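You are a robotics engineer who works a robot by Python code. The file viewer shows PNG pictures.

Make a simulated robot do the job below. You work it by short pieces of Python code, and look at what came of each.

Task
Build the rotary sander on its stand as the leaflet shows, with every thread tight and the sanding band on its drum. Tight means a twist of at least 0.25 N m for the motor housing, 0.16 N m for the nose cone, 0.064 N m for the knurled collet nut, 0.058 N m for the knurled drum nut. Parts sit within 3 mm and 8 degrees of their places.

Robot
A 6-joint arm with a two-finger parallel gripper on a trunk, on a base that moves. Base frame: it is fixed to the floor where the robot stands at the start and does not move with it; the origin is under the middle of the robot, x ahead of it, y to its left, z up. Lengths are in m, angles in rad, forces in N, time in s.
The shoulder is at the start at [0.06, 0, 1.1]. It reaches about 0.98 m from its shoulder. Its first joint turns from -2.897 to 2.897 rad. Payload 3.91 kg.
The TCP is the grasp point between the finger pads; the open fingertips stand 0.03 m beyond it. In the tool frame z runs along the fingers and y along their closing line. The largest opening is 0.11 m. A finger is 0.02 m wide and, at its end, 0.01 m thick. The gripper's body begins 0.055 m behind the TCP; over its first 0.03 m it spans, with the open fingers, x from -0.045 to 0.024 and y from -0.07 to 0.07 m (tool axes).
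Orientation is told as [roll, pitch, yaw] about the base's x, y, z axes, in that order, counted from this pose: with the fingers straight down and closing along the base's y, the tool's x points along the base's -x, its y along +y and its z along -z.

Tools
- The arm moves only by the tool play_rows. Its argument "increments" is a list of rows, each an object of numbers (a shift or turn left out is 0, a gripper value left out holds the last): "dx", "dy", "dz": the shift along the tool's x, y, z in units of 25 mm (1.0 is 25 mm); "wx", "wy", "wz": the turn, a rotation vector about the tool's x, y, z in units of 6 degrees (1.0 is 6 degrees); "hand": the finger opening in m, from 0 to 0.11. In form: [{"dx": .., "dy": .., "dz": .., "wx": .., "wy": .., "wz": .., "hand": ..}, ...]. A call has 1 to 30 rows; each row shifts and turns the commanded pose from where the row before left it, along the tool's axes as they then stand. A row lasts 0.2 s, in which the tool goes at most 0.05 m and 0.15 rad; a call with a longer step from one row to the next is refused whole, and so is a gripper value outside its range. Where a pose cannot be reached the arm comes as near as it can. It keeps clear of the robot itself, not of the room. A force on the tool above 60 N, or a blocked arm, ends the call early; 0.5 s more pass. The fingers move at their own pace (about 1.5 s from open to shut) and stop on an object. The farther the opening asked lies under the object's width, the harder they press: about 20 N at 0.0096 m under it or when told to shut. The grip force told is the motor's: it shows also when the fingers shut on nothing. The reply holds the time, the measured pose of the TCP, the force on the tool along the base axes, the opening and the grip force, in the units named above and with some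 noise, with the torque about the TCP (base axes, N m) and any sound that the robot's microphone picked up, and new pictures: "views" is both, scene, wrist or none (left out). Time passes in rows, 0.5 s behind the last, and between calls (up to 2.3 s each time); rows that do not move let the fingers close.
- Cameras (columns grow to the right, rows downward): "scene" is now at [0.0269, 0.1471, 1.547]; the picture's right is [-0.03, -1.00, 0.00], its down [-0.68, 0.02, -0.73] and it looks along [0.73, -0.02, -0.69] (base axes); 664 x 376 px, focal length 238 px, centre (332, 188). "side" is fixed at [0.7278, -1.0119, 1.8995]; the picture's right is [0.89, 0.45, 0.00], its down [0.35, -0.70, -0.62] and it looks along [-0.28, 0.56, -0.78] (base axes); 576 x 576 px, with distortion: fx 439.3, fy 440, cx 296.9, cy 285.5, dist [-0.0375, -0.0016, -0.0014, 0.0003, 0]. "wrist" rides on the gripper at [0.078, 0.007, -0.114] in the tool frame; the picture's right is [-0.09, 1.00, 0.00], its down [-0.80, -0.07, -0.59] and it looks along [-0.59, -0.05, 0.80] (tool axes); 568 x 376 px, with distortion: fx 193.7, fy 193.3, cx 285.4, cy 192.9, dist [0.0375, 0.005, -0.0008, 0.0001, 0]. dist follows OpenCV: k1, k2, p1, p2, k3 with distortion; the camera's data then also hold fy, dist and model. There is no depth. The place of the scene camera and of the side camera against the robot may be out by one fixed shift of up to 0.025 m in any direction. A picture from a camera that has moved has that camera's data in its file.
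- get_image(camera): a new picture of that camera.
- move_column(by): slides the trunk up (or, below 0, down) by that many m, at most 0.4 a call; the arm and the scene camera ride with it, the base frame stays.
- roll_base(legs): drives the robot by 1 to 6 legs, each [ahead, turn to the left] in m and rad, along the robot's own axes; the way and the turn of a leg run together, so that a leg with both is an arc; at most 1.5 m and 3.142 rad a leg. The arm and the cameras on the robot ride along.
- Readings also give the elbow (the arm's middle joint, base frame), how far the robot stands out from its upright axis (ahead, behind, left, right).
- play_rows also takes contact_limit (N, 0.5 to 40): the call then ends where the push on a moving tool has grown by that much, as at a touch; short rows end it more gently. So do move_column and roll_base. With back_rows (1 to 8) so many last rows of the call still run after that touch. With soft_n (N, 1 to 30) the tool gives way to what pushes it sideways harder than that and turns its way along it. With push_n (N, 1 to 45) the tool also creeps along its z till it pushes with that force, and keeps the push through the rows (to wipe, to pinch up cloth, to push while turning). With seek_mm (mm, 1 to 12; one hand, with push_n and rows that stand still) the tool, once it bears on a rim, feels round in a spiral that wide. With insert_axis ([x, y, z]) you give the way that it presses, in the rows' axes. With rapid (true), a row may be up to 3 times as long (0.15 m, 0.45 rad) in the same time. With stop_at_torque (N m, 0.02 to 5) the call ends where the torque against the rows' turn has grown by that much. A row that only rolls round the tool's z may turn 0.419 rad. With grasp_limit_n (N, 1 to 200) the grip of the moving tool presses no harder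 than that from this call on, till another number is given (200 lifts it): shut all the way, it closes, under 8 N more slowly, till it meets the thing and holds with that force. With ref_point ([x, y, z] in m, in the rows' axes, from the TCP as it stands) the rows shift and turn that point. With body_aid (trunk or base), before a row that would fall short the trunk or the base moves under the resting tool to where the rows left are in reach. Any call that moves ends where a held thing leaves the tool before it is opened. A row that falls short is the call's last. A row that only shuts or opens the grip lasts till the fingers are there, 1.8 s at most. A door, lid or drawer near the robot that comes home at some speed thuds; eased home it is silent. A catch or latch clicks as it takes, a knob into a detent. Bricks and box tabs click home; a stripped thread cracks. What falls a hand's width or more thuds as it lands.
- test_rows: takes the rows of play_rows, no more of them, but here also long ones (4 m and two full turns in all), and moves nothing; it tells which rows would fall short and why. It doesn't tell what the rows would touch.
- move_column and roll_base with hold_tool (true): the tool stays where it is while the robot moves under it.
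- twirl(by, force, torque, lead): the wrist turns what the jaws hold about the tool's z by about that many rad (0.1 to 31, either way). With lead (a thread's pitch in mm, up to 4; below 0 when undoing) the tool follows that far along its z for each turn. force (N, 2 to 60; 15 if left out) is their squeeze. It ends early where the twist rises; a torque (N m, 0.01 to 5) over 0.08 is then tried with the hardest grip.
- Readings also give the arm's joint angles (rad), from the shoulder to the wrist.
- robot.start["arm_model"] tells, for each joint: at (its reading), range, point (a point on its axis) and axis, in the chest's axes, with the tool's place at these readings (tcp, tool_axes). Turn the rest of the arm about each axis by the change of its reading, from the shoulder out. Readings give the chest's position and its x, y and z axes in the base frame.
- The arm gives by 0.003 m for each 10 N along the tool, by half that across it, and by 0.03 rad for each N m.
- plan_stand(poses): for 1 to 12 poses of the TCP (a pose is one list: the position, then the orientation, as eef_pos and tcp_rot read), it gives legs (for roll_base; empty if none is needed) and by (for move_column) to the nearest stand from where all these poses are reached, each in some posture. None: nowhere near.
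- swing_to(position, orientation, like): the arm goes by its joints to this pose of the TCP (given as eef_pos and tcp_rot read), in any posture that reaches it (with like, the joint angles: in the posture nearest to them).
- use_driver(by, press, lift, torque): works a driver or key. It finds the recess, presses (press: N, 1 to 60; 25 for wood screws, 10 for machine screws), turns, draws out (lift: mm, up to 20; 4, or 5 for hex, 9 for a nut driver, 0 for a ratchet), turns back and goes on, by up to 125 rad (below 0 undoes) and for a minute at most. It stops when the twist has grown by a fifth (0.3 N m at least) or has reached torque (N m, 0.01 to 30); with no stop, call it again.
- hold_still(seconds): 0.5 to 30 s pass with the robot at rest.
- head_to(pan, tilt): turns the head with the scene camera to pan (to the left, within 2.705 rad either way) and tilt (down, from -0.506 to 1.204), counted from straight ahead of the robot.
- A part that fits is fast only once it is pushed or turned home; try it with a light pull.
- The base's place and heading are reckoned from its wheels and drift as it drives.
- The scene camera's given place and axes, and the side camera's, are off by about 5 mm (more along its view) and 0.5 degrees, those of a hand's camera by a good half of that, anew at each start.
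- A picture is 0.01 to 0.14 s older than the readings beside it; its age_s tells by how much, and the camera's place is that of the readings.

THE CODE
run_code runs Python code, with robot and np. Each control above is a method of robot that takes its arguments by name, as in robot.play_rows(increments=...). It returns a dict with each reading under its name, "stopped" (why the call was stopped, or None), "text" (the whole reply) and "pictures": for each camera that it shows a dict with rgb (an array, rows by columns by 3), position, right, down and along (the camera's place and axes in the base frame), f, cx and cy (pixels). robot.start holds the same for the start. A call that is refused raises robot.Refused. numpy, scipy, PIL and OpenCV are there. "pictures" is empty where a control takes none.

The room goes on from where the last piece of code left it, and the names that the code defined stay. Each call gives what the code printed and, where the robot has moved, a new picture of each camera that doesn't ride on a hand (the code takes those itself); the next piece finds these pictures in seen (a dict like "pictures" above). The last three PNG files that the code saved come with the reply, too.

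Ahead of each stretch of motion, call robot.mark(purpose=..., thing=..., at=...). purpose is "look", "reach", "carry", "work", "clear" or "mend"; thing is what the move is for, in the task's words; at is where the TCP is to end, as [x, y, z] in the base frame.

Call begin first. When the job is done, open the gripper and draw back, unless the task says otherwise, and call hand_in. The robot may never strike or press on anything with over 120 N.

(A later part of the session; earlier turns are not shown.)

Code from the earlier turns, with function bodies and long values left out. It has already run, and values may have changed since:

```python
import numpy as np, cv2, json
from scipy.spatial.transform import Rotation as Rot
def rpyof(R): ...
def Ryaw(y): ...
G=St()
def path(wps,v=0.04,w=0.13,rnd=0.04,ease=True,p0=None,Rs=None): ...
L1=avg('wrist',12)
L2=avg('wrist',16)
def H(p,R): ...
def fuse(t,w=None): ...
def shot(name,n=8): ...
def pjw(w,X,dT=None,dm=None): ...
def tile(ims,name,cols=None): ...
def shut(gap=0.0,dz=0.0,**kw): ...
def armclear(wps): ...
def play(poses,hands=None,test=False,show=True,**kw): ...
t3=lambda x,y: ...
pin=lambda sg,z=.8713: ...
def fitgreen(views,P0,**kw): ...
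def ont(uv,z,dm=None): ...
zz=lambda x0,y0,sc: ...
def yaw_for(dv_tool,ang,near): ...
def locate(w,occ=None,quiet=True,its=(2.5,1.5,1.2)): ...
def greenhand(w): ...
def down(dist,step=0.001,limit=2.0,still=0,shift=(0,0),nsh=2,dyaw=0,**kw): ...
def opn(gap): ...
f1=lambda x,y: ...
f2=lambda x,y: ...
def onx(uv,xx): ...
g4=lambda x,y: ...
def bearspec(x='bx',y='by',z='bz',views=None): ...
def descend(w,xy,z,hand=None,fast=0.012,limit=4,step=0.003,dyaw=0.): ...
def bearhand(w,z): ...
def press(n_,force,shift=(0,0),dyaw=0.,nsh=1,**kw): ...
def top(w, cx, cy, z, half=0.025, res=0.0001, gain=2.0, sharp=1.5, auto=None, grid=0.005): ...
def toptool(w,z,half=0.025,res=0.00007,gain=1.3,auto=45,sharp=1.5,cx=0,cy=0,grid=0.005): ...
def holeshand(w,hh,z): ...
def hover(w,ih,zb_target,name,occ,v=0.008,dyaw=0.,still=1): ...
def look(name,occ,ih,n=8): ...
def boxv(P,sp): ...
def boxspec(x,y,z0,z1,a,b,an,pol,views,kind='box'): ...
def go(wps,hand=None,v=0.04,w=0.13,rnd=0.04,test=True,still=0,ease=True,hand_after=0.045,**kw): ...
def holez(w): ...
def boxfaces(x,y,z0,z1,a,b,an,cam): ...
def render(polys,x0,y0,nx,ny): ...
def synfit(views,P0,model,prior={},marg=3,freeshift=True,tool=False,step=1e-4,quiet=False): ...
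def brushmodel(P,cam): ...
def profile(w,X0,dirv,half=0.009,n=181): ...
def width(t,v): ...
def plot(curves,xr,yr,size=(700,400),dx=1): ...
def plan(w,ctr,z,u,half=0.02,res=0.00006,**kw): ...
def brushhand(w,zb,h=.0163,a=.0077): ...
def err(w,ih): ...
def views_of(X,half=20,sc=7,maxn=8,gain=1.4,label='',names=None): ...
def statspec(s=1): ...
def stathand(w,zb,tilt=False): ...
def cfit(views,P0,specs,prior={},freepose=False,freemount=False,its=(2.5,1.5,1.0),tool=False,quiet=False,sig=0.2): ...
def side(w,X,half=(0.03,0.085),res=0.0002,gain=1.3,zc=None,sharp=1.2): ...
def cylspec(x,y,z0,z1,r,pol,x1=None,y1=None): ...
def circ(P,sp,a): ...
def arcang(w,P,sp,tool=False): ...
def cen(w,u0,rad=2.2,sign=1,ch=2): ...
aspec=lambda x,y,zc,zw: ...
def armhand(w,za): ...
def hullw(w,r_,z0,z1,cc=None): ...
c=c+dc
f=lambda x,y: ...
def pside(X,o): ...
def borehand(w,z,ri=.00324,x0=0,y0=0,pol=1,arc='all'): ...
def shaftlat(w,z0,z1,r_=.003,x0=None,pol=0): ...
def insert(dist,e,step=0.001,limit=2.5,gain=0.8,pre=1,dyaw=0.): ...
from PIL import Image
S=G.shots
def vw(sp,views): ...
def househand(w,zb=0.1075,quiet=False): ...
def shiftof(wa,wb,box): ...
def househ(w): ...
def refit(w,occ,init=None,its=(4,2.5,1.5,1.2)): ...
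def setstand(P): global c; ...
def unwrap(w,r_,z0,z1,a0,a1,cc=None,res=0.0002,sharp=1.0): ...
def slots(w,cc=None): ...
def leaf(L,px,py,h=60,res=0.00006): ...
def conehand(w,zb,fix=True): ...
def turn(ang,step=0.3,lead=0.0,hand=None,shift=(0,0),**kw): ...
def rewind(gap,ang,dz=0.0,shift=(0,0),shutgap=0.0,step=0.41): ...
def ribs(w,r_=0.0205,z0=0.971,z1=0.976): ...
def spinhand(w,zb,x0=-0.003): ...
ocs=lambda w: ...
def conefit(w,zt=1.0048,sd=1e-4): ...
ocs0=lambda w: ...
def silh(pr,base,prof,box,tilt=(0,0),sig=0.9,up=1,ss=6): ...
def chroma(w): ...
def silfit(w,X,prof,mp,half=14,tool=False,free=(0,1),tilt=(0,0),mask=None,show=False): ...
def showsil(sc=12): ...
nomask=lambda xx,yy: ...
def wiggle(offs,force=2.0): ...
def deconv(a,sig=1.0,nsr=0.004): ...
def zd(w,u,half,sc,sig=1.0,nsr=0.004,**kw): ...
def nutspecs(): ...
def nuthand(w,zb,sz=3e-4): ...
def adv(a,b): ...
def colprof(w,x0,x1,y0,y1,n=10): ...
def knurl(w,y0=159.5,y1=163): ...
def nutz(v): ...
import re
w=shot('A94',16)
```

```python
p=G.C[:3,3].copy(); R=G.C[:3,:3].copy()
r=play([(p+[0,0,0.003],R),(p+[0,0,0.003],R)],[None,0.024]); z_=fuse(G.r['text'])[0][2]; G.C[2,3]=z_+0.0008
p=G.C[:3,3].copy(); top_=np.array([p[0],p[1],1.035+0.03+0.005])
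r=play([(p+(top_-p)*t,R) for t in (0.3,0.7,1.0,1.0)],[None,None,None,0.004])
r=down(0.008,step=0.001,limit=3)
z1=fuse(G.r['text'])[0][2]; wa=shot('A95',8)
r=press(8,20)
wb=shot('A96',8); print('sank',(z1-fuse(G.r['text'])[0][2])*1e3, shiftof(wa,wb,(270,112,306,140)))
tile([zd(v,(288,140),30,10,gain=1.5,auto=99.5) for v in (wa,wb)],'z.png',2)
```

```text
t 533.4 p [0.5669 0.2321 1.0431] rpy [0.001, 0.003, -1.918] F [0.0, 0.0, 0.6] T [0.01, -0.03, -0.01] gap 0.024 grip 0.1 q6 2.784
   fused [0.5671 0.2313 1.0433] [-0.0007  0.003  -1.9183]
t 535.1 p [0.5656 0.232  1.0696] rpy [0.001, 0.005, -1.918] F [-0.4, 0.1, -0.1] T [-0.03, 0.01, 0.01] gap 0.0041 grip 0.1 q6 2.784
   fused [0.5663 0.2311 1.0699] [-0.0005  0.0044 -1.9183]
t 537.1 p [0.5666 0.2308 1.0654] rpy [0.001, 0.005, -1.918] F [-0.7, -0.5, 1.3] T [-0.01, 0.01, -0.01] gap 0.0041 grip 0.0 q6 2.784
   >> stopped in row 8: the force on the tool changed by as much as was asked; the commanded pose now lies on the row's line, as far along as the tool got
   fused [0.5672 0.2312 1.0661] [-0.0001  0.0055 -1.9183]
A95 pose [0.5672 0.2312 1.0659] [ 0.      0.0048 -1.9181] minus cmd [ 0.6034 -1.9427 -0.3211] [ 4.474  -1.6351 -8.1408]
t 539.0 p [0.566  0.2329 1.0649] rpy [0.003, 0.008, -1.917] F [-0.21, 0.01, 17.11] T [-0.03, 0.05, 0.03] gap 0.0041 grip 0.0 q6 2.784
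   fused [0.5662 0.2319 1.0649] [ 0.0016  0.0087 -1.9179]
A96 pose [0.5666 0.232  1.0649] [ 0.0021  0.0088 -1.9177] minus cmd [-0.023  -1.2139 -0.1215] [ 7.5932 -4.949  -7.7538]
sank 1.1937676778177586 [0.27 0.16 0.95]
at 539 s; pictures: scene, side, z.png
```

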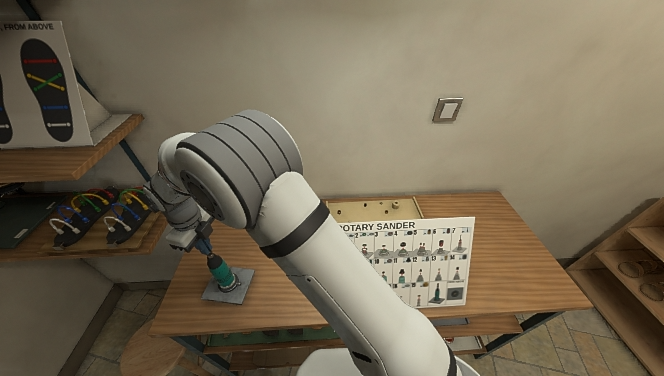

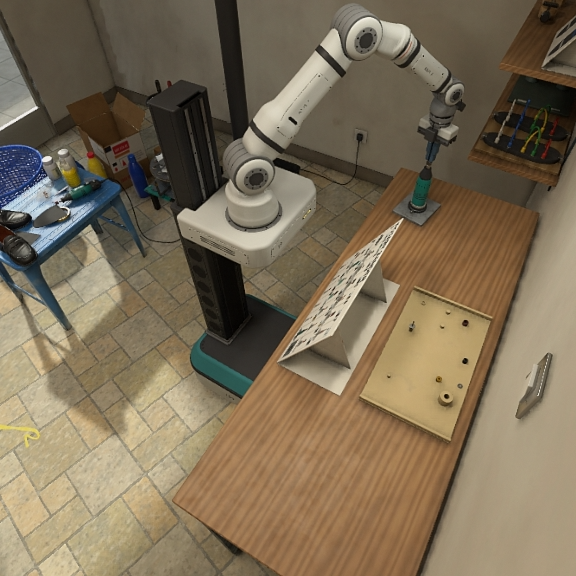

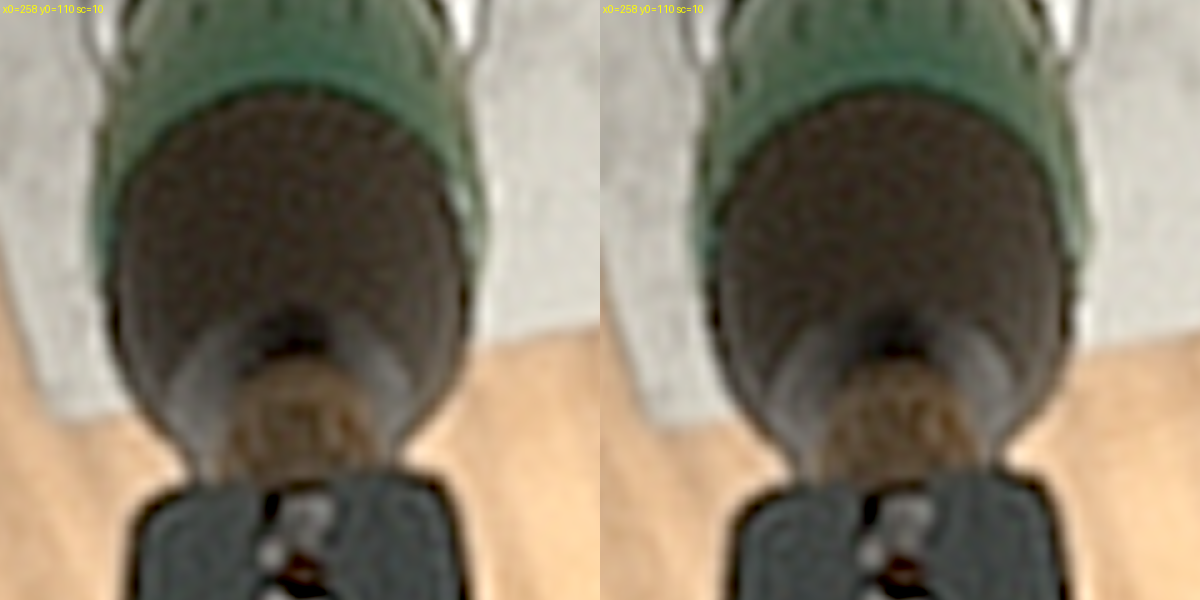

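```python
r=press(8,35)
wc=shot('A97',8); print('sank',(z1-fuse(G.r['text'])[0][2])*1e3, shiftof(wa,wc,(270,112,306,140)))
r=press(8,1)
wd=shot('A98',8); print('sank',(z1-fuse(G.r['text'])[0][2])*1e3, shiftof(wa,wd,(270,112,306,140)))
```

```text
t 540.8 p [0.5671 0.2314 1.0643] rpy [0.004, 0.015, -1.917] F [-0.25, -0.39, 33.14] T [-0.07, 0.05, 0.02] gap 0.0041 grip 0.2 q6 2.782
   fused [0.5677 0.2316 1.0646] [ 0.004   0.0165 -1.9179]
A97 pose [0.5675 0.2319 1.0648] [ 0.0044  0.0163 -1.918 ] minus cmd [ 0.8947 -1.2698  0.1484] [13.8849 -9.6355 -8.0211]
sank 1.5220083270093276 [-0.38  1.26  0.92]
t 542.6 p [0.5668 0.2317 1.0645] rpy [0.001, 0.004, -1.917] F [-0.22, -0.06, 6.21] T [-0.03, 0.02, -0.01] gap 0.0041 grip 0.1 q6 2.784
   fused [0.5674 0.2317 1.065 ] [-0.0003  0.0046 -1.9179]
A98 pose [0.5674 0.2319 1.065 ] [ 0.      0.0039 -1.9181] minus cmd [ 0.8046 -1.2458 -0.0767] [ 3.6951 -1.3703 -8.0652]
sank 1.0979860246280726 [0.35 0.09 0.95]
at 543 s; pictures: scene, side
```

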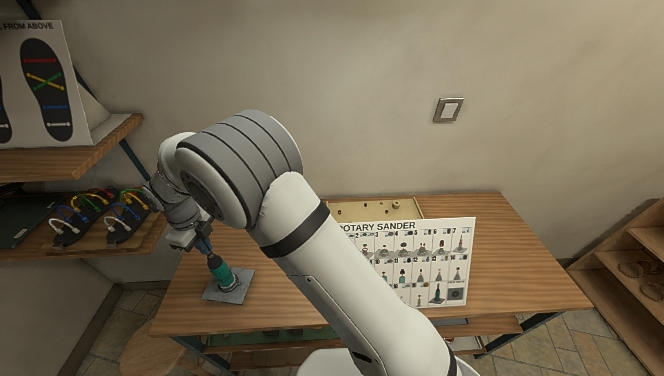

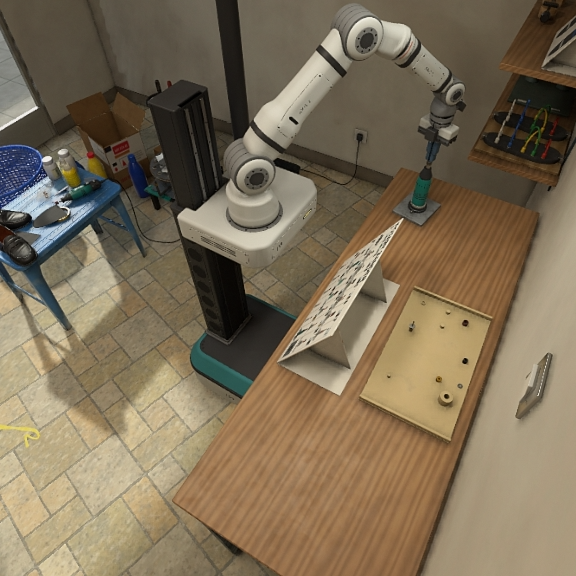

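```python
robot.mark(purpose="work", thing="knurled collet nut", at=[c[0],c[1],1.065])
p=G.C[:3,3].copy(); R=G.C[:3,:3].copy(); Rz=lambda a:Rot.from_euler('z',a).as_matrix()
up_=p+[0,0.0006,0.0045]
r=play([(up_,R)]+[(up_,R@Rz(-0.4*(i+1))) for i in range(6)],[None]+[0.008]*6)
G.C[2,3]=fuse(G.r['text'])[0][2]+0.001
r=down(0.007,step=0.001,limit=4)
r=press(8,35)
wa=shot('A99',16)
r=turn(0.4,step=0.04,push_n=35,stop_at_torque=0.07)
wb=shot('A100',16)
tile([zd(v,(288,152),16,18,gain=1.3,auto=97) for v in (wa,wb)],'z.png',2)
```

```text
t 544.5 p [0.5676 0.2332 1.0688] rpy [0.004, 0.001, 0.49] F [-0.1, -0.4, -0.6] T [-0.01, 0.01, 0.02] gap 0.0087 grip 0.1 q6 0.374
   fused [0.5683 0.2323 1.0683] [0.0045 0.0015 0.4886]
t 546.4 p [0.5675 0.2315 1.0652] rpy [0.003, 0.003, 0.485] F [-0.1, -0.9, 1.5] T [0.01, -0.03, -0.01] gap 0.0087 grip 0.0 q6 0.379
   >> stopped in row 7: the force on the tool changed by as much as was asked; the commanded pose now lies on the row's line, as far along as the tool got
   fused [0.5684 0.2317 1.0655] [0.0037 0.0007 0.4843]
t 548.1 p [0.5654 0.2331 1.0657] rpy [0.001, -0.012, 0.485] F [-0.37, -0.41, 27.2] T [-0.09, 0.05, -0.02] gap 0.0087 grip 0.1 q6 0.387
   fused [0.5673 0.2329 1.0654] [ 0.0022 -0.0116  0.4836]
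A99 pose [0.5673 0.2331 1.065 ] [ 0.0028 -0.012   0.4838] minus cmd [ 0.6774 -0.6436 -1.4637] [ 8.1224 -9.2743 -6.1451]
t 552.1 p [0.5691 0.2331 1.0654] rpy [0.006, -0.008, 0.157] F [0.8, 0.3, 3.4] T [0.04, 0.0, 0.02] gap 0.0087 grip 0.0 q6 0.71
   >> stopped in row 10: the torque grew by the amount asked; the commanded pose is now the measured one
   fused [0.5696 0.2335 1.0651] [ 0.0061 -0.0077  0.1576]
A100 pose [0.5695 0.2337 1.0651] [ 0.0063 -0.0081  0.1573] minus cmd [ 0.5863 -0.5989 -0.9749] [ 7.4684 -7.0015 -0.2244]
at 552 s; pictures: scene, side, z.png
```

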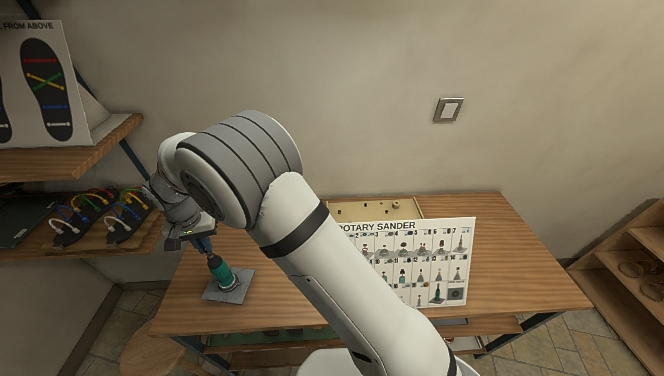

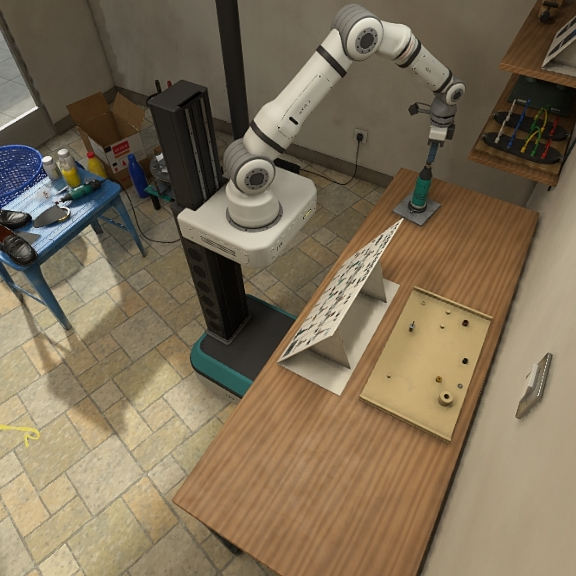

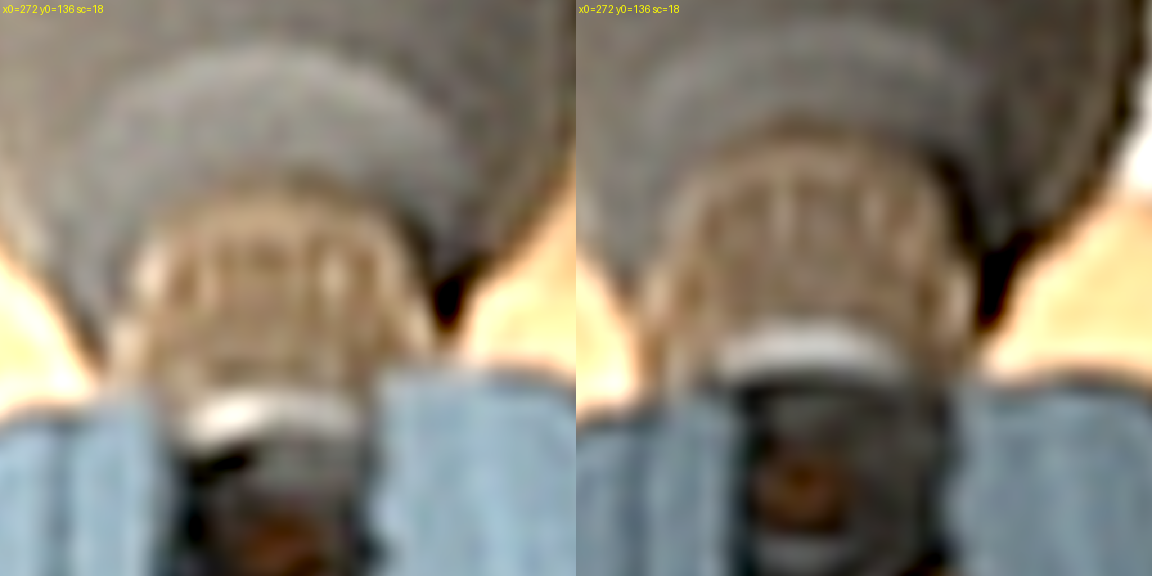

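```python
for k,v in S.items():
    if k[0]=='A' and k[1:].isdigit() and int(k[1:])<44: print(k,v['T'][0],round(rpyof(v['T'][1])[2],2),v['gap'],end=' | ')
Xa=np.array([0.849,-0.440,0.90])
tile([side(S[k],Xa,half=(0.025,0.085),res=0.0002,gain=1.6) for k in ['B16','B17','B20','B21','B14','B8','T3']],'a.png',7)
tile([leaf(L2,1382,168,32),leaf(L2,1322,255,55,0.0001),leaf(L2,572,320,55,0.0001),leaf(L2,760,340,55,0.0001),leaf(L1,200,630,55,0.0001),leaf(L2,240,305,55,0.0001)],'b.png',3)
```

```text
A1 [0.5542 0.1254 0.9649] -0.0 0.0505 | A2 [0.5512 0.2091 0.9346] -0.0 0.0505 | A3 [0.5516 0.2099 0.8982] -0.0 0.0505 | A4 [0.5513 0.2096 0.881 ] -0.0 0.0505 | A5 [0.5514 0.2098 0.8807] 0.01 0.0607 | A6 [0.5518 0.2089 0.9258] 1.4 0.0374 | A7 [0.5523 0.2099 0.9054] 1.4 0.0374 | A8 [0.5533 0.2098 0.8955] 1.42 0.0374 | A9 [0.5531 0.2089 0.8952] 1.42 0.0464 | A10 [0.553  0.2093 0.913 ] 0.2 0.0179 | A11 [0.5528 0.2086 0.9026] 0.2 0.0179 | A12 [0.5523 0.2099 0.8986] 0.2 0.0179 | A13 [0.5527 0.2096 0.8987] 0.2 0.0179 | A14 [0.5538 0.2095 0.8974] 0.2 0.0256 | A15 [0.5531 0.2086 0.9202] 1.46 0.0379 | A16 [0.5529 0.2096 0.9078] 1.46 0.0379 | A17 [0.5534 0.2094 0.9004] 1.46 0.0379 | A18 [0.5532 0.2095 0.9002] 1.46 0.0379 | A19 [0.553  0.2096 0.8999] 1.46 0.0459 | A20 [0.5532 0.2087 0.9253] 1.46 0.0374 | A21 [0.5527 0.2089 0.9119] 1.46 0.0374 | A22 [0.5528 0.21   0.9052] 1.46 0.0374 | A23 [0.5526 0.2091 0.9048] 1.46 0.0459 | A24 [0.5504 0.2185 0.9371] -2.94 0.007 | A25 [0.551  0.2218 0.9256] -2.95 0.007 | A26 [0.5509 0.2205 0.9245] -2.95 0.007 | A27 [0.5518 0.2214 0.9151] -2.95 0.007 | A28 [0.5516 0.2211 0.9146] -2.95 0.0137 | A29 [0.5544 0.1989 0.9411] -2.94 0.0067 | A30 [0.5554 0.1991 0.9271] -2.94 0.0067 | A31 [0.5556 0.1993 0.9157] -2.94 0.0067 | A32 [0.5569 0.2032 0.9668] -2.94 0.0109 | A33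 [0.5535 0.2085 0.9696] 0.4 0.0378 | A34 [0.5522 0.2092 0.9535] 0.4 0.0378 | A35 [0.5519 0.2103 0.9402] 0.4 0.0378 | A36 [0.551  0.2095 0.9398] 0.4 0.0465 | A37 [0.5528 0.2098 1.085 ] 0.4 0.0058 | A38 [0.5533 0.2082 1.0415] 0.4 0.0058 | A39 [0.5533 0.2092 0.9999] 0.4 0.0058 | A40 [0.5524 0.2095 0.9998] 0.4 0.0185 | A41 [0.5527 0.2087 1.0823] 0.4 0.0361 | A42 [0.5523 0.2102 1.0482] 0.4 0.0361 | A43 [0.552  0.2093 1.0323] 0.4 0.0361 |
at 552 s; pictures: a.png, b.png
```

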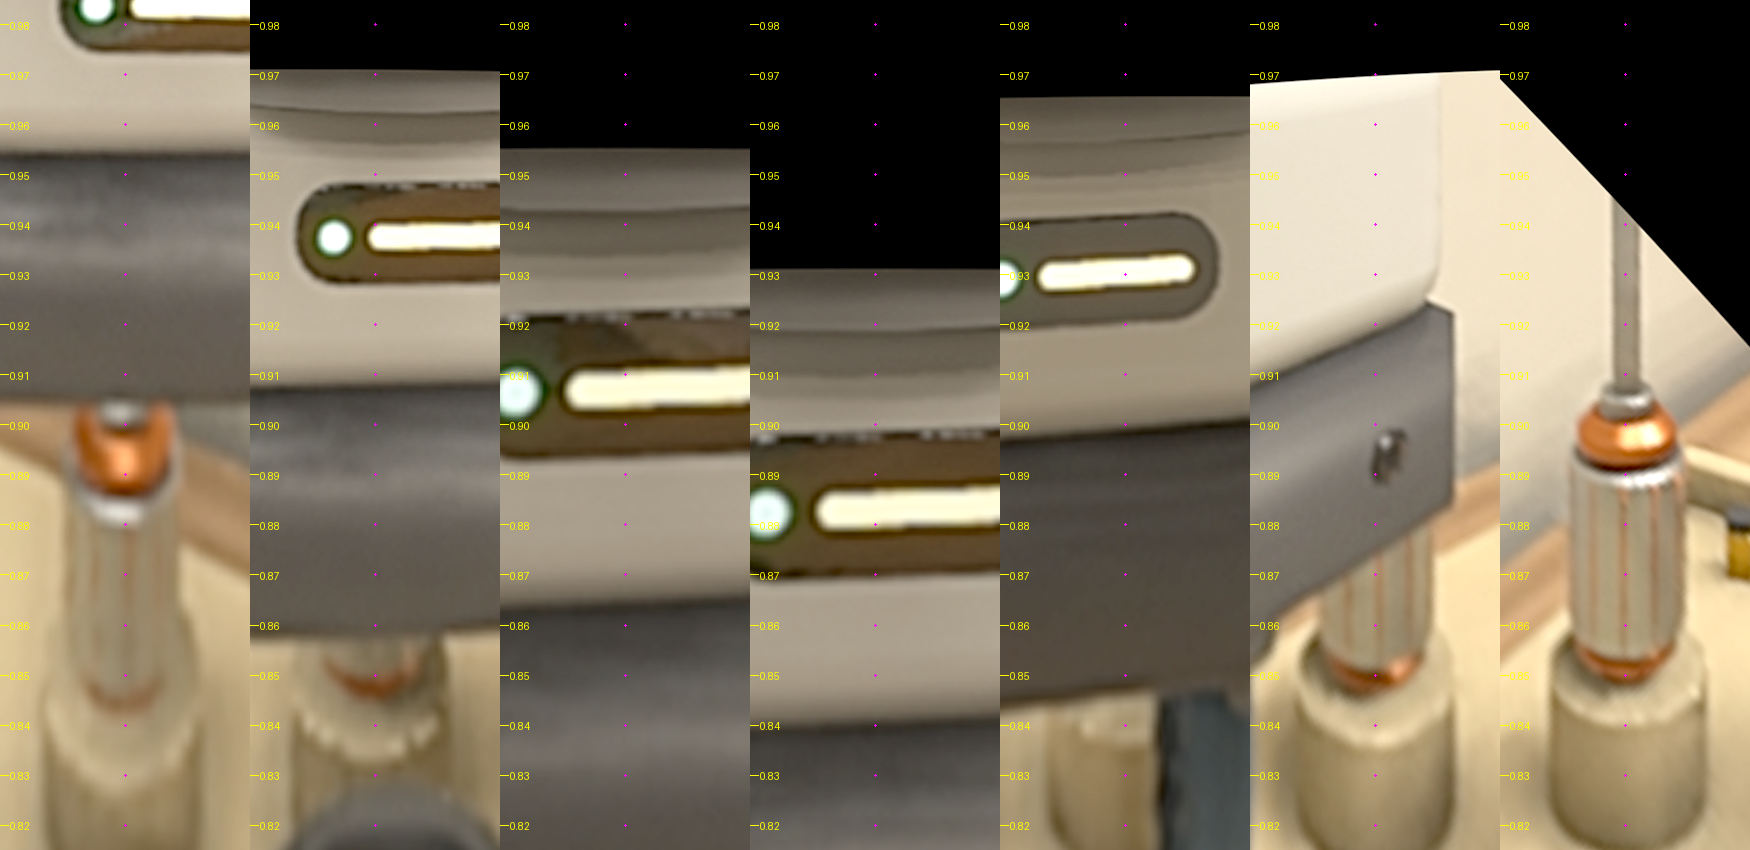

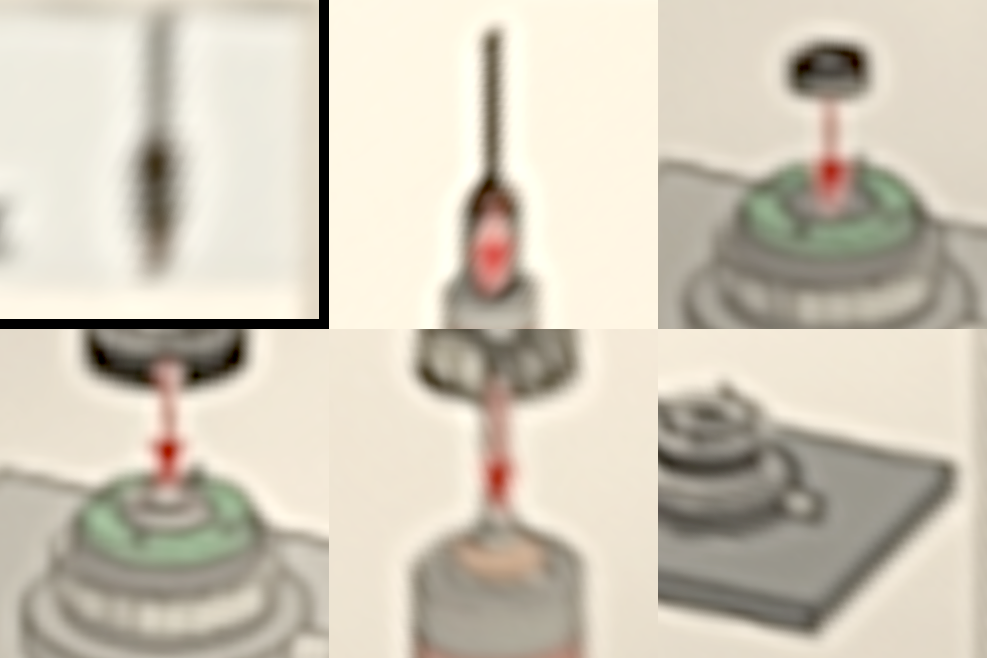

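```python
robot.mark(purpose="mend", thing="spindle", at=[c[0],c[1],1.051])
a_,R1=fuse(G.r['text']); G.C=H(a_-[0,0,0.001],R1)          # the stop set the command to the measured pose
yv=0.157; R=Ryaw(yv); tg=np.r_[c+G.tgt,0]
p=G.C[:3,3].copy(); up_=np.array([tg[0],tg[1],1.069])
r=play([((p+up_)/2+[0,0,0.001],R),(up_,R),(up_,R)],[None,None,0.026])
w=shot('A101',12); locate(w,ocs0(w)); e,zb=err(w,[0,0,0.03]); print(e*1e3,zb); Q=conefit(w); print(slots(w))
tile([zd(w,(288,150),30,12,gain=1.5,auto=99.5,dots=pjw(w,np.array([[tg[0],tg[1],z] for z in (1.006,1.036)])))],'z.png',1)
```

```text
t 553.4 p [0.5677 0.2336 1.068 ] rpy [-0.002, 0.002, 0.158] F [0.5, -0.9, -0.2] T [0.01, -0.02, 0.02] gap 0.0257 grip 0.1 q6 0.709
   fused [0.5675 0.2333 1.0677] [-0.0014  0.0041  0.1577]
A101 pose [0.5673 0.2335 1.0676] [-0.0008  0.004   0.1577] minus cmd [ 0.1843  1.1059 -1.4236] [-1.4369  3.7723  0.6762]
located n 117 dT [ 0.2282  0.1323  0.905   0.2043 -0.4466 -0.2073]
[0.3128 1.2012] 1.0384815679183574
fit n 30 mad px 0.348 x=566.34(0.16) y=233.04(0.18) zt=1004.80(0.10) r0=20.42(0.10)
(array([2.742, 3.137, 3.548]), array([0.08, 0.07, 0.09], dtype=float32))
at 553 s; pictures: scene, side, z.png
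```

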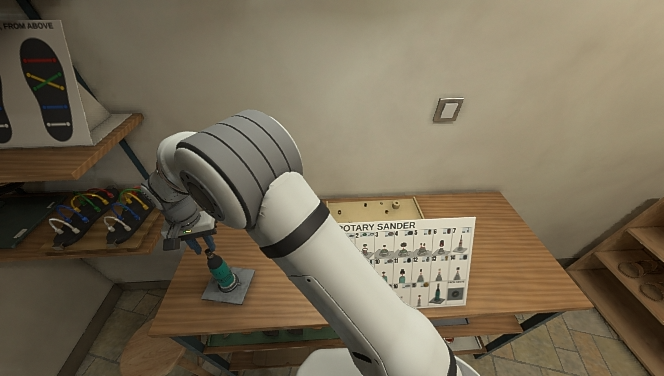

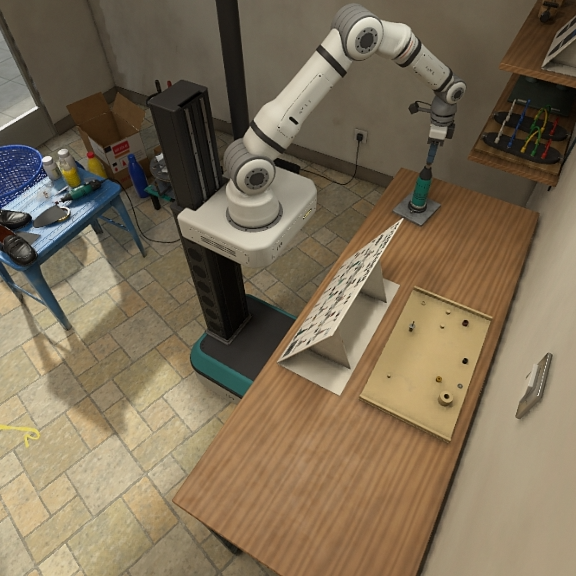

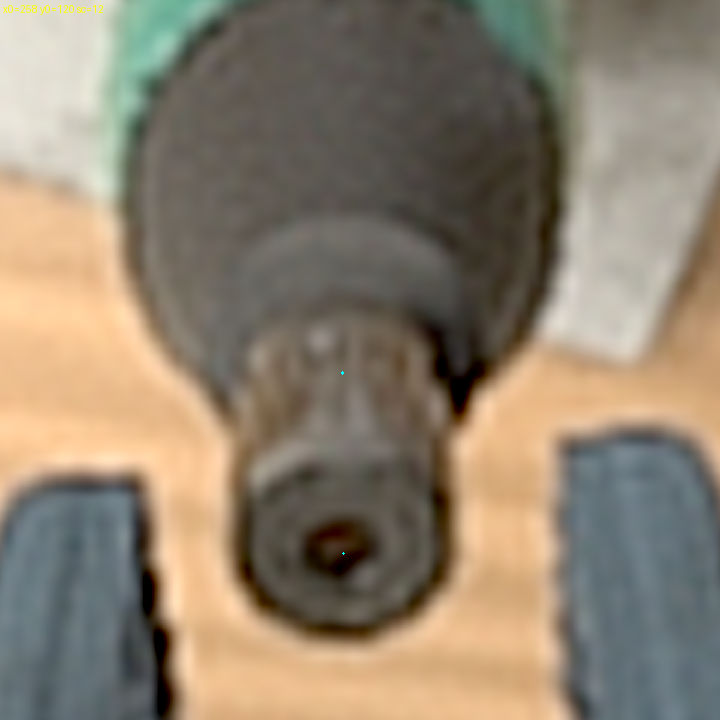

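```python
r=descend(w,c+G.tgt,1.0510,step=0.003,limit=3)
r=shut()
w=shot('A102',8); z2=fuse(G.r['text'])[0][2]
r=down(-0.016,step=0.001,limit=6)
w=shot('A103',12); print('rose',(fuse(G.r['text'])[0][2]-z2)*1e3, 'in-hand',shiftof(S['A102'],w,(280,165,297,186)))
tile([zd(v,(288,150),34,10,gain=1.5,auto=99.5) for v in (S['A102'],w)],'z.png',2)
```

```text
t 555.0 p [0.567  0.2326 1.0511] rpy [-0.002, 0.002, 0.158] F [-0.8, 0.2, 0.7] T [0.03, 0.02, 0.0] gap 0.0257 grip 0.0 q6 0.709
   fused [0.5671 0.2325 1.0507] [-0.0014  0.0027  0.1585]
t 555.8 p [0.5665 0.2328 1.0518] rpy [-0.002, 0.002, 0.158] F [0.05, 0.09, 0.02] T [0.02, -0.01, 0.01] gap 0.0159 grip 20.6 q6 0.709
   fused [0.5671 0.2328 1.0521] [-0.0006  0.0017  0.1585]
A102 pose [0.5669 0.2327 1.0519] [-0.0005  0.002   0.1583] minus cmd [0.1992 1.5645 0.4036] [-0.7967  1.8657  1.3122]
t 558.3 p [0.5668 0.233  1.0565] rpy [-0.002, 0.002, 0.158] F [-0.3, -0.3, -3.0] T [-0.01, -0.01, -0.01] gap 0.0159 grip 20.4 q6 0.709
   >> stopped in row 10: the force on the tool changed by as much as was asked; the commanded pose now lies on the row's line, as far along as the tool got
   fused [0.5674 0.233  1.0572] [-0.001   0.0022  0.1585]
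A103 pose [0.5671 0.2332 1.0573] [-0.0008  0.0023  0.1582] minus cmd [0.4103 2.0183 0.6747] [-1.1967  2.1623  1.2026]
rose 5.088698697355731 in-hand [-0.   -0.01  1.01]
at 558 s; pictures: scene, side, z.png
```

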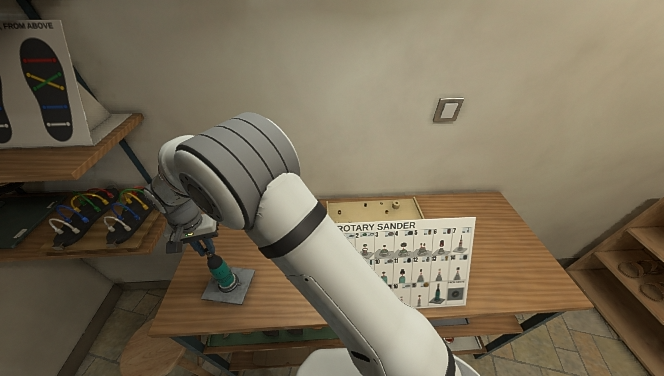

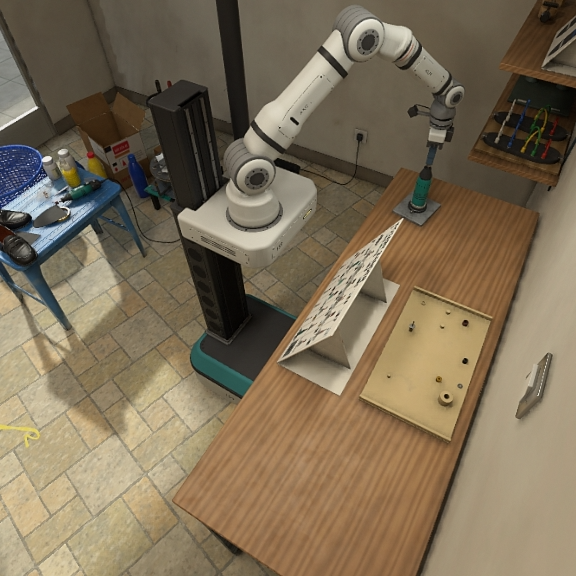

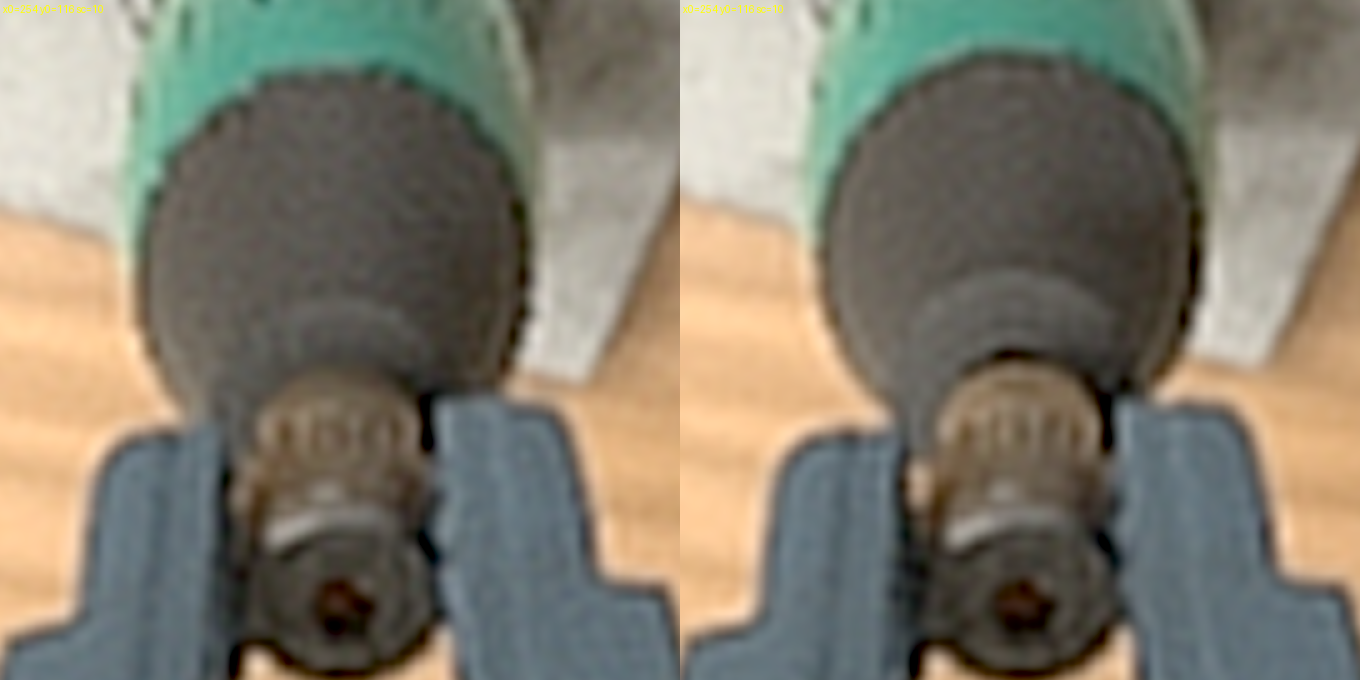

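```python
r=down(-0.005,step=0.001,limit=14,still=3)
w=shot('A104',12); print('rose',(fuse(G.r['text'])[0][2]-z2)*1e3, 'in-hand',shiftof(S['A102'],w,(280,165,297,186)),'cone',shiftof(S['A103'],w,(270,112,306,135)))
tile([zd(v,(288,150),34,10,gain=1.5,auto=99.5) for v in (S['A103'],w)],'z.png',2)
```

```text
t 560.0 p [0.5663 0.2327 1.0632] rpy [-0.002, 0.002, 0.158] F [0.32, -0.2, -0.43] T [0.0, 0.0, 0.0] gap 0.0159 grip 20.0 q6 0.707
   >> heard: pop
   fused [0.567  0.2322 1.0627] [-0.0014  0.0027  0.1591]
A104 pose [0.5668 0.2323 1.0626] [-0.0011  0.0028  0.1592] minus cmd [0.1244 1.1962 1.0288] [-1.5312  2.627   2.1626]
rose 10.64411583435465 in-hand [ 0.01 -0.01  1.  ] cone [ 0.52 -1.4   0.92]
at 560 s; pictures: scene, side, z.png
```

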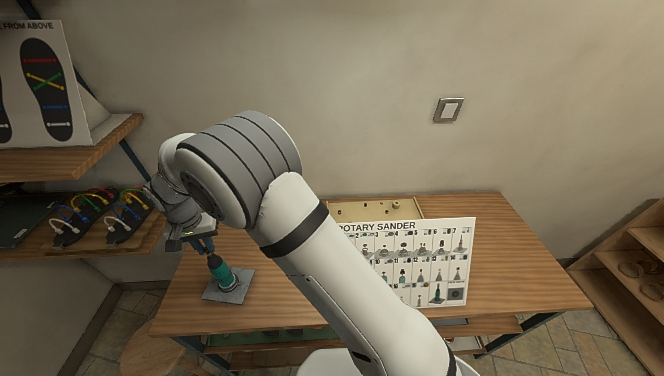

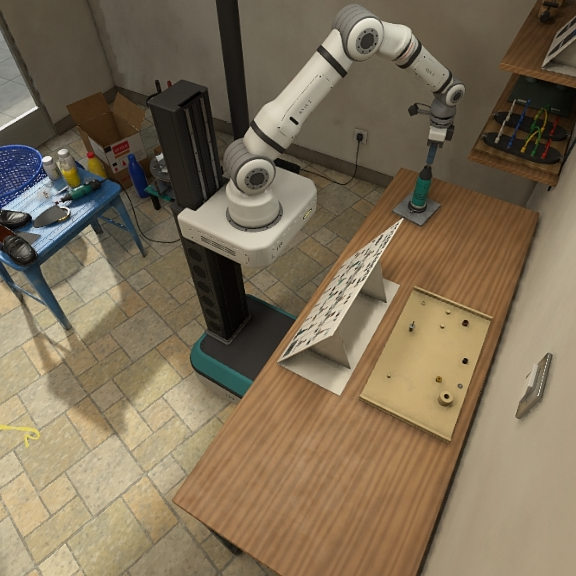

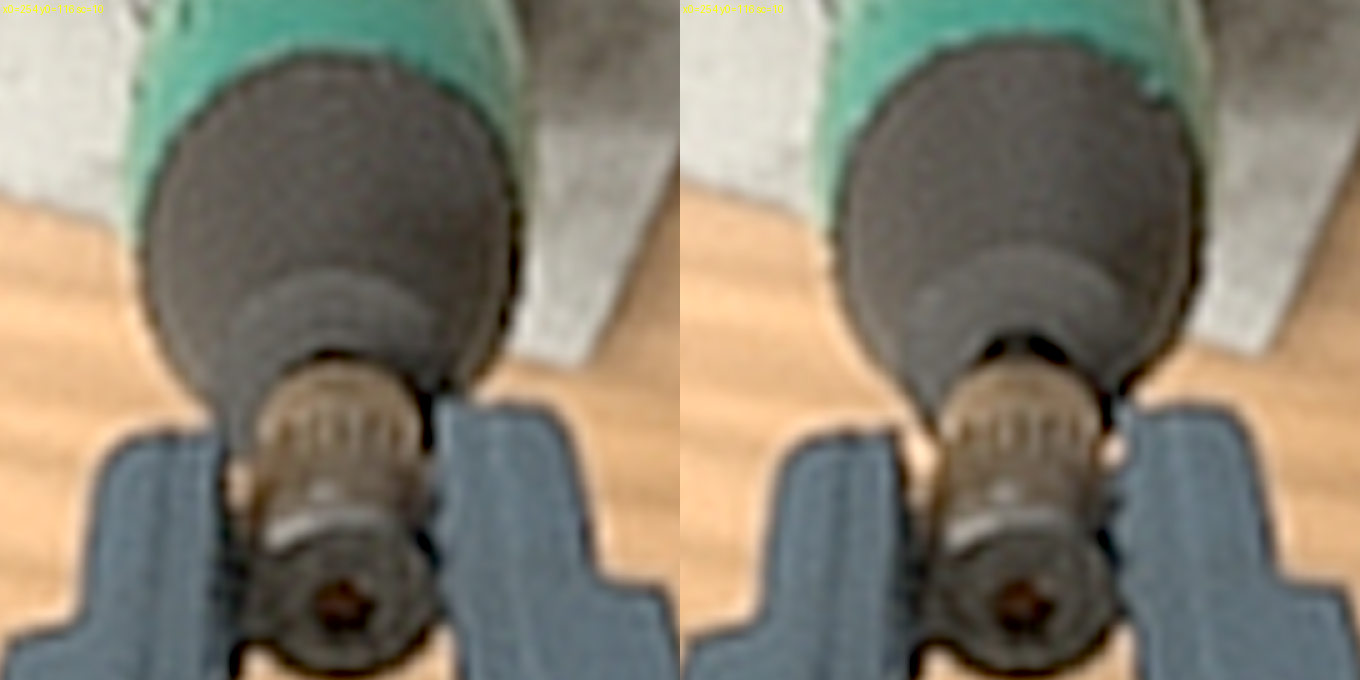

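```python
zb_s=1.0521-1.0059; PS=np.array([0.705,0.13]); R=Ryaw(yv)
robot.mark(purpose="mend", thing="spindle", at=[PS[0],PS[1],0.87])
p=G.C[:3,3].copy()
wps=[(np.array([p[0],p[1],1.085]),R),(np.array([PS[0],PS[1],1.03]),Ryaw(0.8)),(np.array([PS[0],PS[1],0.836+zb_s]),Ryaw(1.5))]
armclear(wps)
ps=path(wps,0.04,0.13,0.02,True,G.C[:3,3],G.C[:3,:3])
for q,R_ in ps:
    cam=q+R_@np.array([0.085,0.007,-0.10]); print(q,'bottom',round(q[2]-zb_s,3),'r',round(np.linalg.norm(q[:2]-c),3),'cam r',round(np.linalg.norm(cam[:2]-c),3),round(cam[2],3))
```

```text
arm axis clear 0.226 camera/body clear 0.194
[0.5677 0.2304 1.0796] bottom 1.033 r 0.002 cam r 0.085 1.18
[0.592  0.2127 1.075 ] bottom 1.029 r 0.032 cam r 0.069 1.175
[0.6197 0.1924 1.0639] bottom 1.018 r 0.066 cam r 0.073 1.164
[0.6475 0.1721 1.0529] bottom 1.007 r 0.101 cam r 0.097 1.153
[0.6752 0.1518 1.0418] bottom 0.996 r 0.135 cam r 0.132 1.142
[0.7004 0.1334 1.0293] bottom 0.983 r 0.166 cam r 0.169 1.129
[0.705  0.13   1.0048] bottom 0.959 r 0.172 cam r 0.184 1.105
[0.705  0.13   0.9775] bottom 0.931 r 0.172 cam r 0.194 1.078
[0.705  0.13   0.9503] bottom 0.904 r 0.172 cam r 0.204 1.05
[0.705  0.13   0.9231] bottom 0.877 r 0.172 cam r 0.213 1.023
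[0.705  0.13   0.8958] bottom 0.85 r 0.172 cam r 0.221 0.996
[0.705  0.13   0.8822] bottom 0.836 r 0.172 cam r 0.225 0.982
at 560 s; pictures: none, as the robot has not moved
```

```python
wps=[(np.array([p[0],p[1],1.085]),R),(np.array([PS[0],PS[1],1.03]),R),(np.array([PS[0],PS[1],0.833+zb_s]),R)]
r=go(wps,rnd=0.02)
r=down(0.014,step=0.0012,limit=2.5)
w=shot('C1',8); ZT=fuse(G.r['text'])[0][2]-zb_s; print('table',ZT)
Image.fromarray(np.clip(w['rgb'],0,255).astype(np.uint8)).resize((1136,752),Image.LANCZOS).save('a.png')
```

```text
t 562.5 p [0.7033 0.1306 0.8804] rpy [-0.001, -0.003, 0.158] F [0.1, 0.1, -1.5] T [-0.01, -0.01, -0.03] gap 0.0159 grip 20.2 q6 0.442
   fused [0.7043 0.1307 0.881 ] [-0.001  -0.0027  0.1578]
t 565.2 p [0.7037 0.1308 0.8665] rpy [-0.003, -0.003, 0.158] F [-0.7, 0.6, -0.3] T [-0.04, 0.02, -0.06] gap 0.0159 grip 20.3 q6 0.44
   fused [0.7053 0.1305 0.8669] [-0.0018 -0.0025  0.1578]
C1 pose [0.705  0.1304 0.867 ] [-0.0018 -0.0022  0.1576] minus cmd [0.0418 0.3697 1.7657] [-1.4603 -2.4228  0.5844]
table 0.8207349644208466
at 565 s; pictures: scene, side, a.png
```

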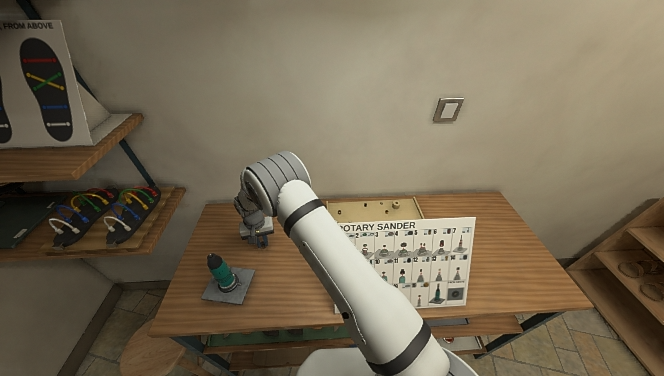

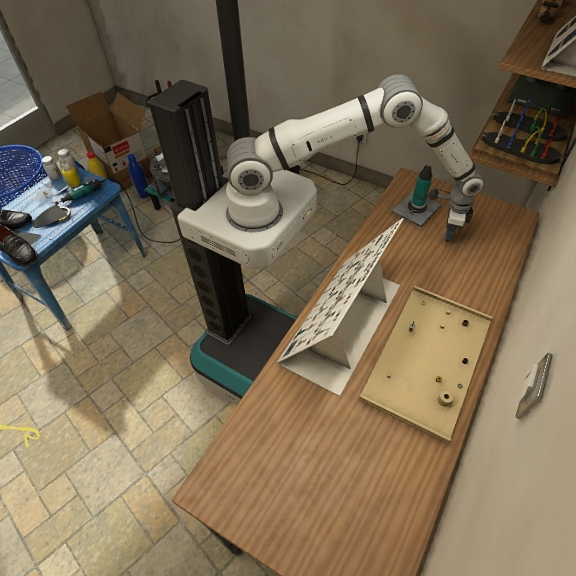

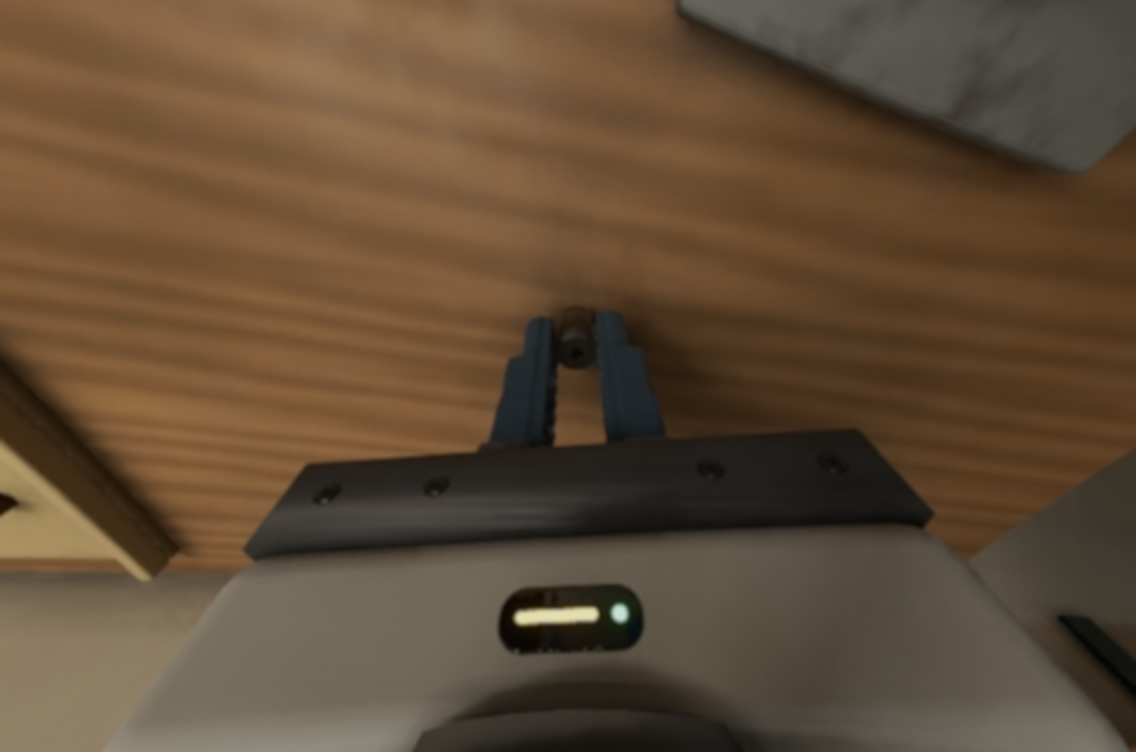

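```python
r=down(0.006,step=0.001,limit=2.5)
ZT=fuse(G.r['text'])[0][2]-zb_s; print('table',ZT)
```

```text
t 566.5 p [0.7044 0.1305 0.8649] rpy [-0.003, -0.003, 0.158] F [-0.6, 0.8, 1.3] T [0.01, 0.05, 0.02] gap 0.0159 grip 19.7 q6 0.44
   >> stopped in row 4: the force on the tool changed by as much as was asked; the commanded pose now lies on the row's line, as far along as the tool got
   fused [0.7053 0.1302 0.8651] [-0.0022 -0.0016  0.1578]
table 0.8189446640592031
at 566 s; pictures: scene, side
```

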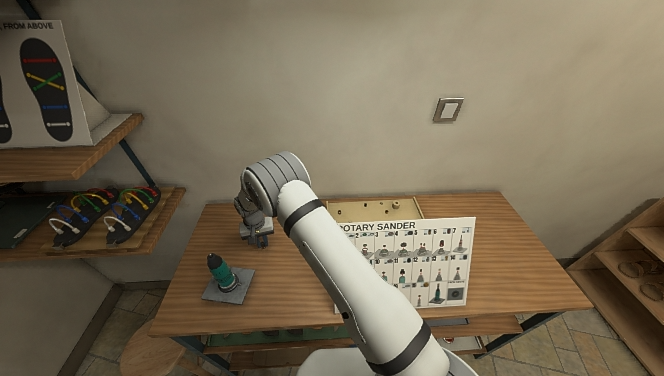

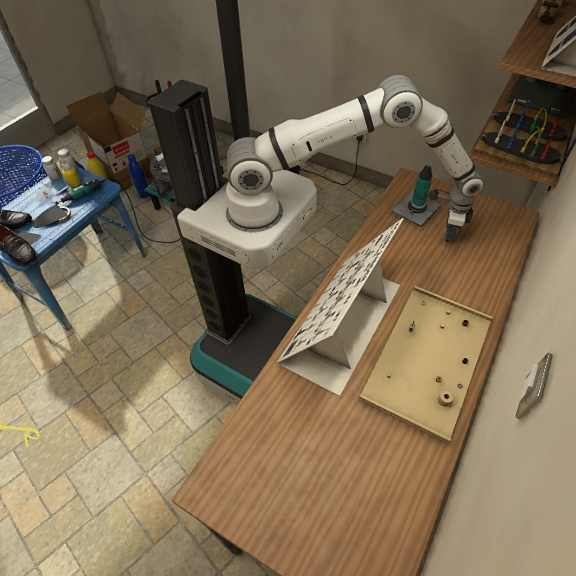

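```python
r=opn(0.026); w=shot('C2',8); PSa=w['T'][0].copy()
robot.mark(purpose="mend", thing="armature", at=[c[0],c[1],1.044])
p=G.C[:3,3].copy(); cc=c+G.tgt-np.array([0.0003,0.001])
wps=[(np.array([p[0],p[1],1.03]),R),(np.array([cc[0]+0.02,cc[1]-0.015,1.07]),R),(np.array([cc[0],cc[1],1.058]),R)]
r=go(wps,hand=0.0,rnd=0.03,still=1,hand_after=0.06)
w=shot('A105',12); locate(w,ocs0(w)); print(err(w,[0,0,0.03]))
tile([zd(w,(288,145),26,14,gain=1.5,auto=99.5,dots=pjw(w,np.array([[c[0],c[1],z] for z in (1.006,1.0145,1.0195)]))),zd(S['C2'],(288,160),26,14,gain=1.5,auto=99.5)],'z.png',2)
```

```text
t 567.2 p [0.7046 0.1306 0.8645] rpy [-0.003, -0.001, 0.158] F [0.05, 0.09, 0.08] T [0.0, 0.0, 0.0] gap 0.0262 grip 0.1 q6 0.44
   fused [0.7058 0.1305 0.8649] [-0.002  -0.0012  0.1578]
C2 pose [0.7055 0.1305 0.8649] [-0.0017 -0.001   0.1581] minus cmd [0.5323 0.4746 1.4859] [-1.5424 -1.2655  1.0852]
t 569.7 p [0.5661 0.2318 1.0598] rpy [-0.004, -0.004, 0.159] F [-0.4, 0.1, -0.9] T [-0.03, 0.03, -0.01] gap 0.0 grip 15.8 q6 0.717
   fused [0.5661 0.2325 1.0598] [-0.0022 -0.0047  0.1591]
A105 pose [0.5659 0.2327 1.0599] [-0.002  -0.0048  0.1587] minus cmd [-0.9639  1.2898  1.8684] [-1.2655 -5.0352  1.7076]
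located n 117 dT [-0.0253 -0.0858  0.417  -0.25   -0.039  -0.2448]
(array([-0.0011,  0.0002]), np.float64(1.0302858384079954))
at 570 s; pictures: scene, side, z.png
```

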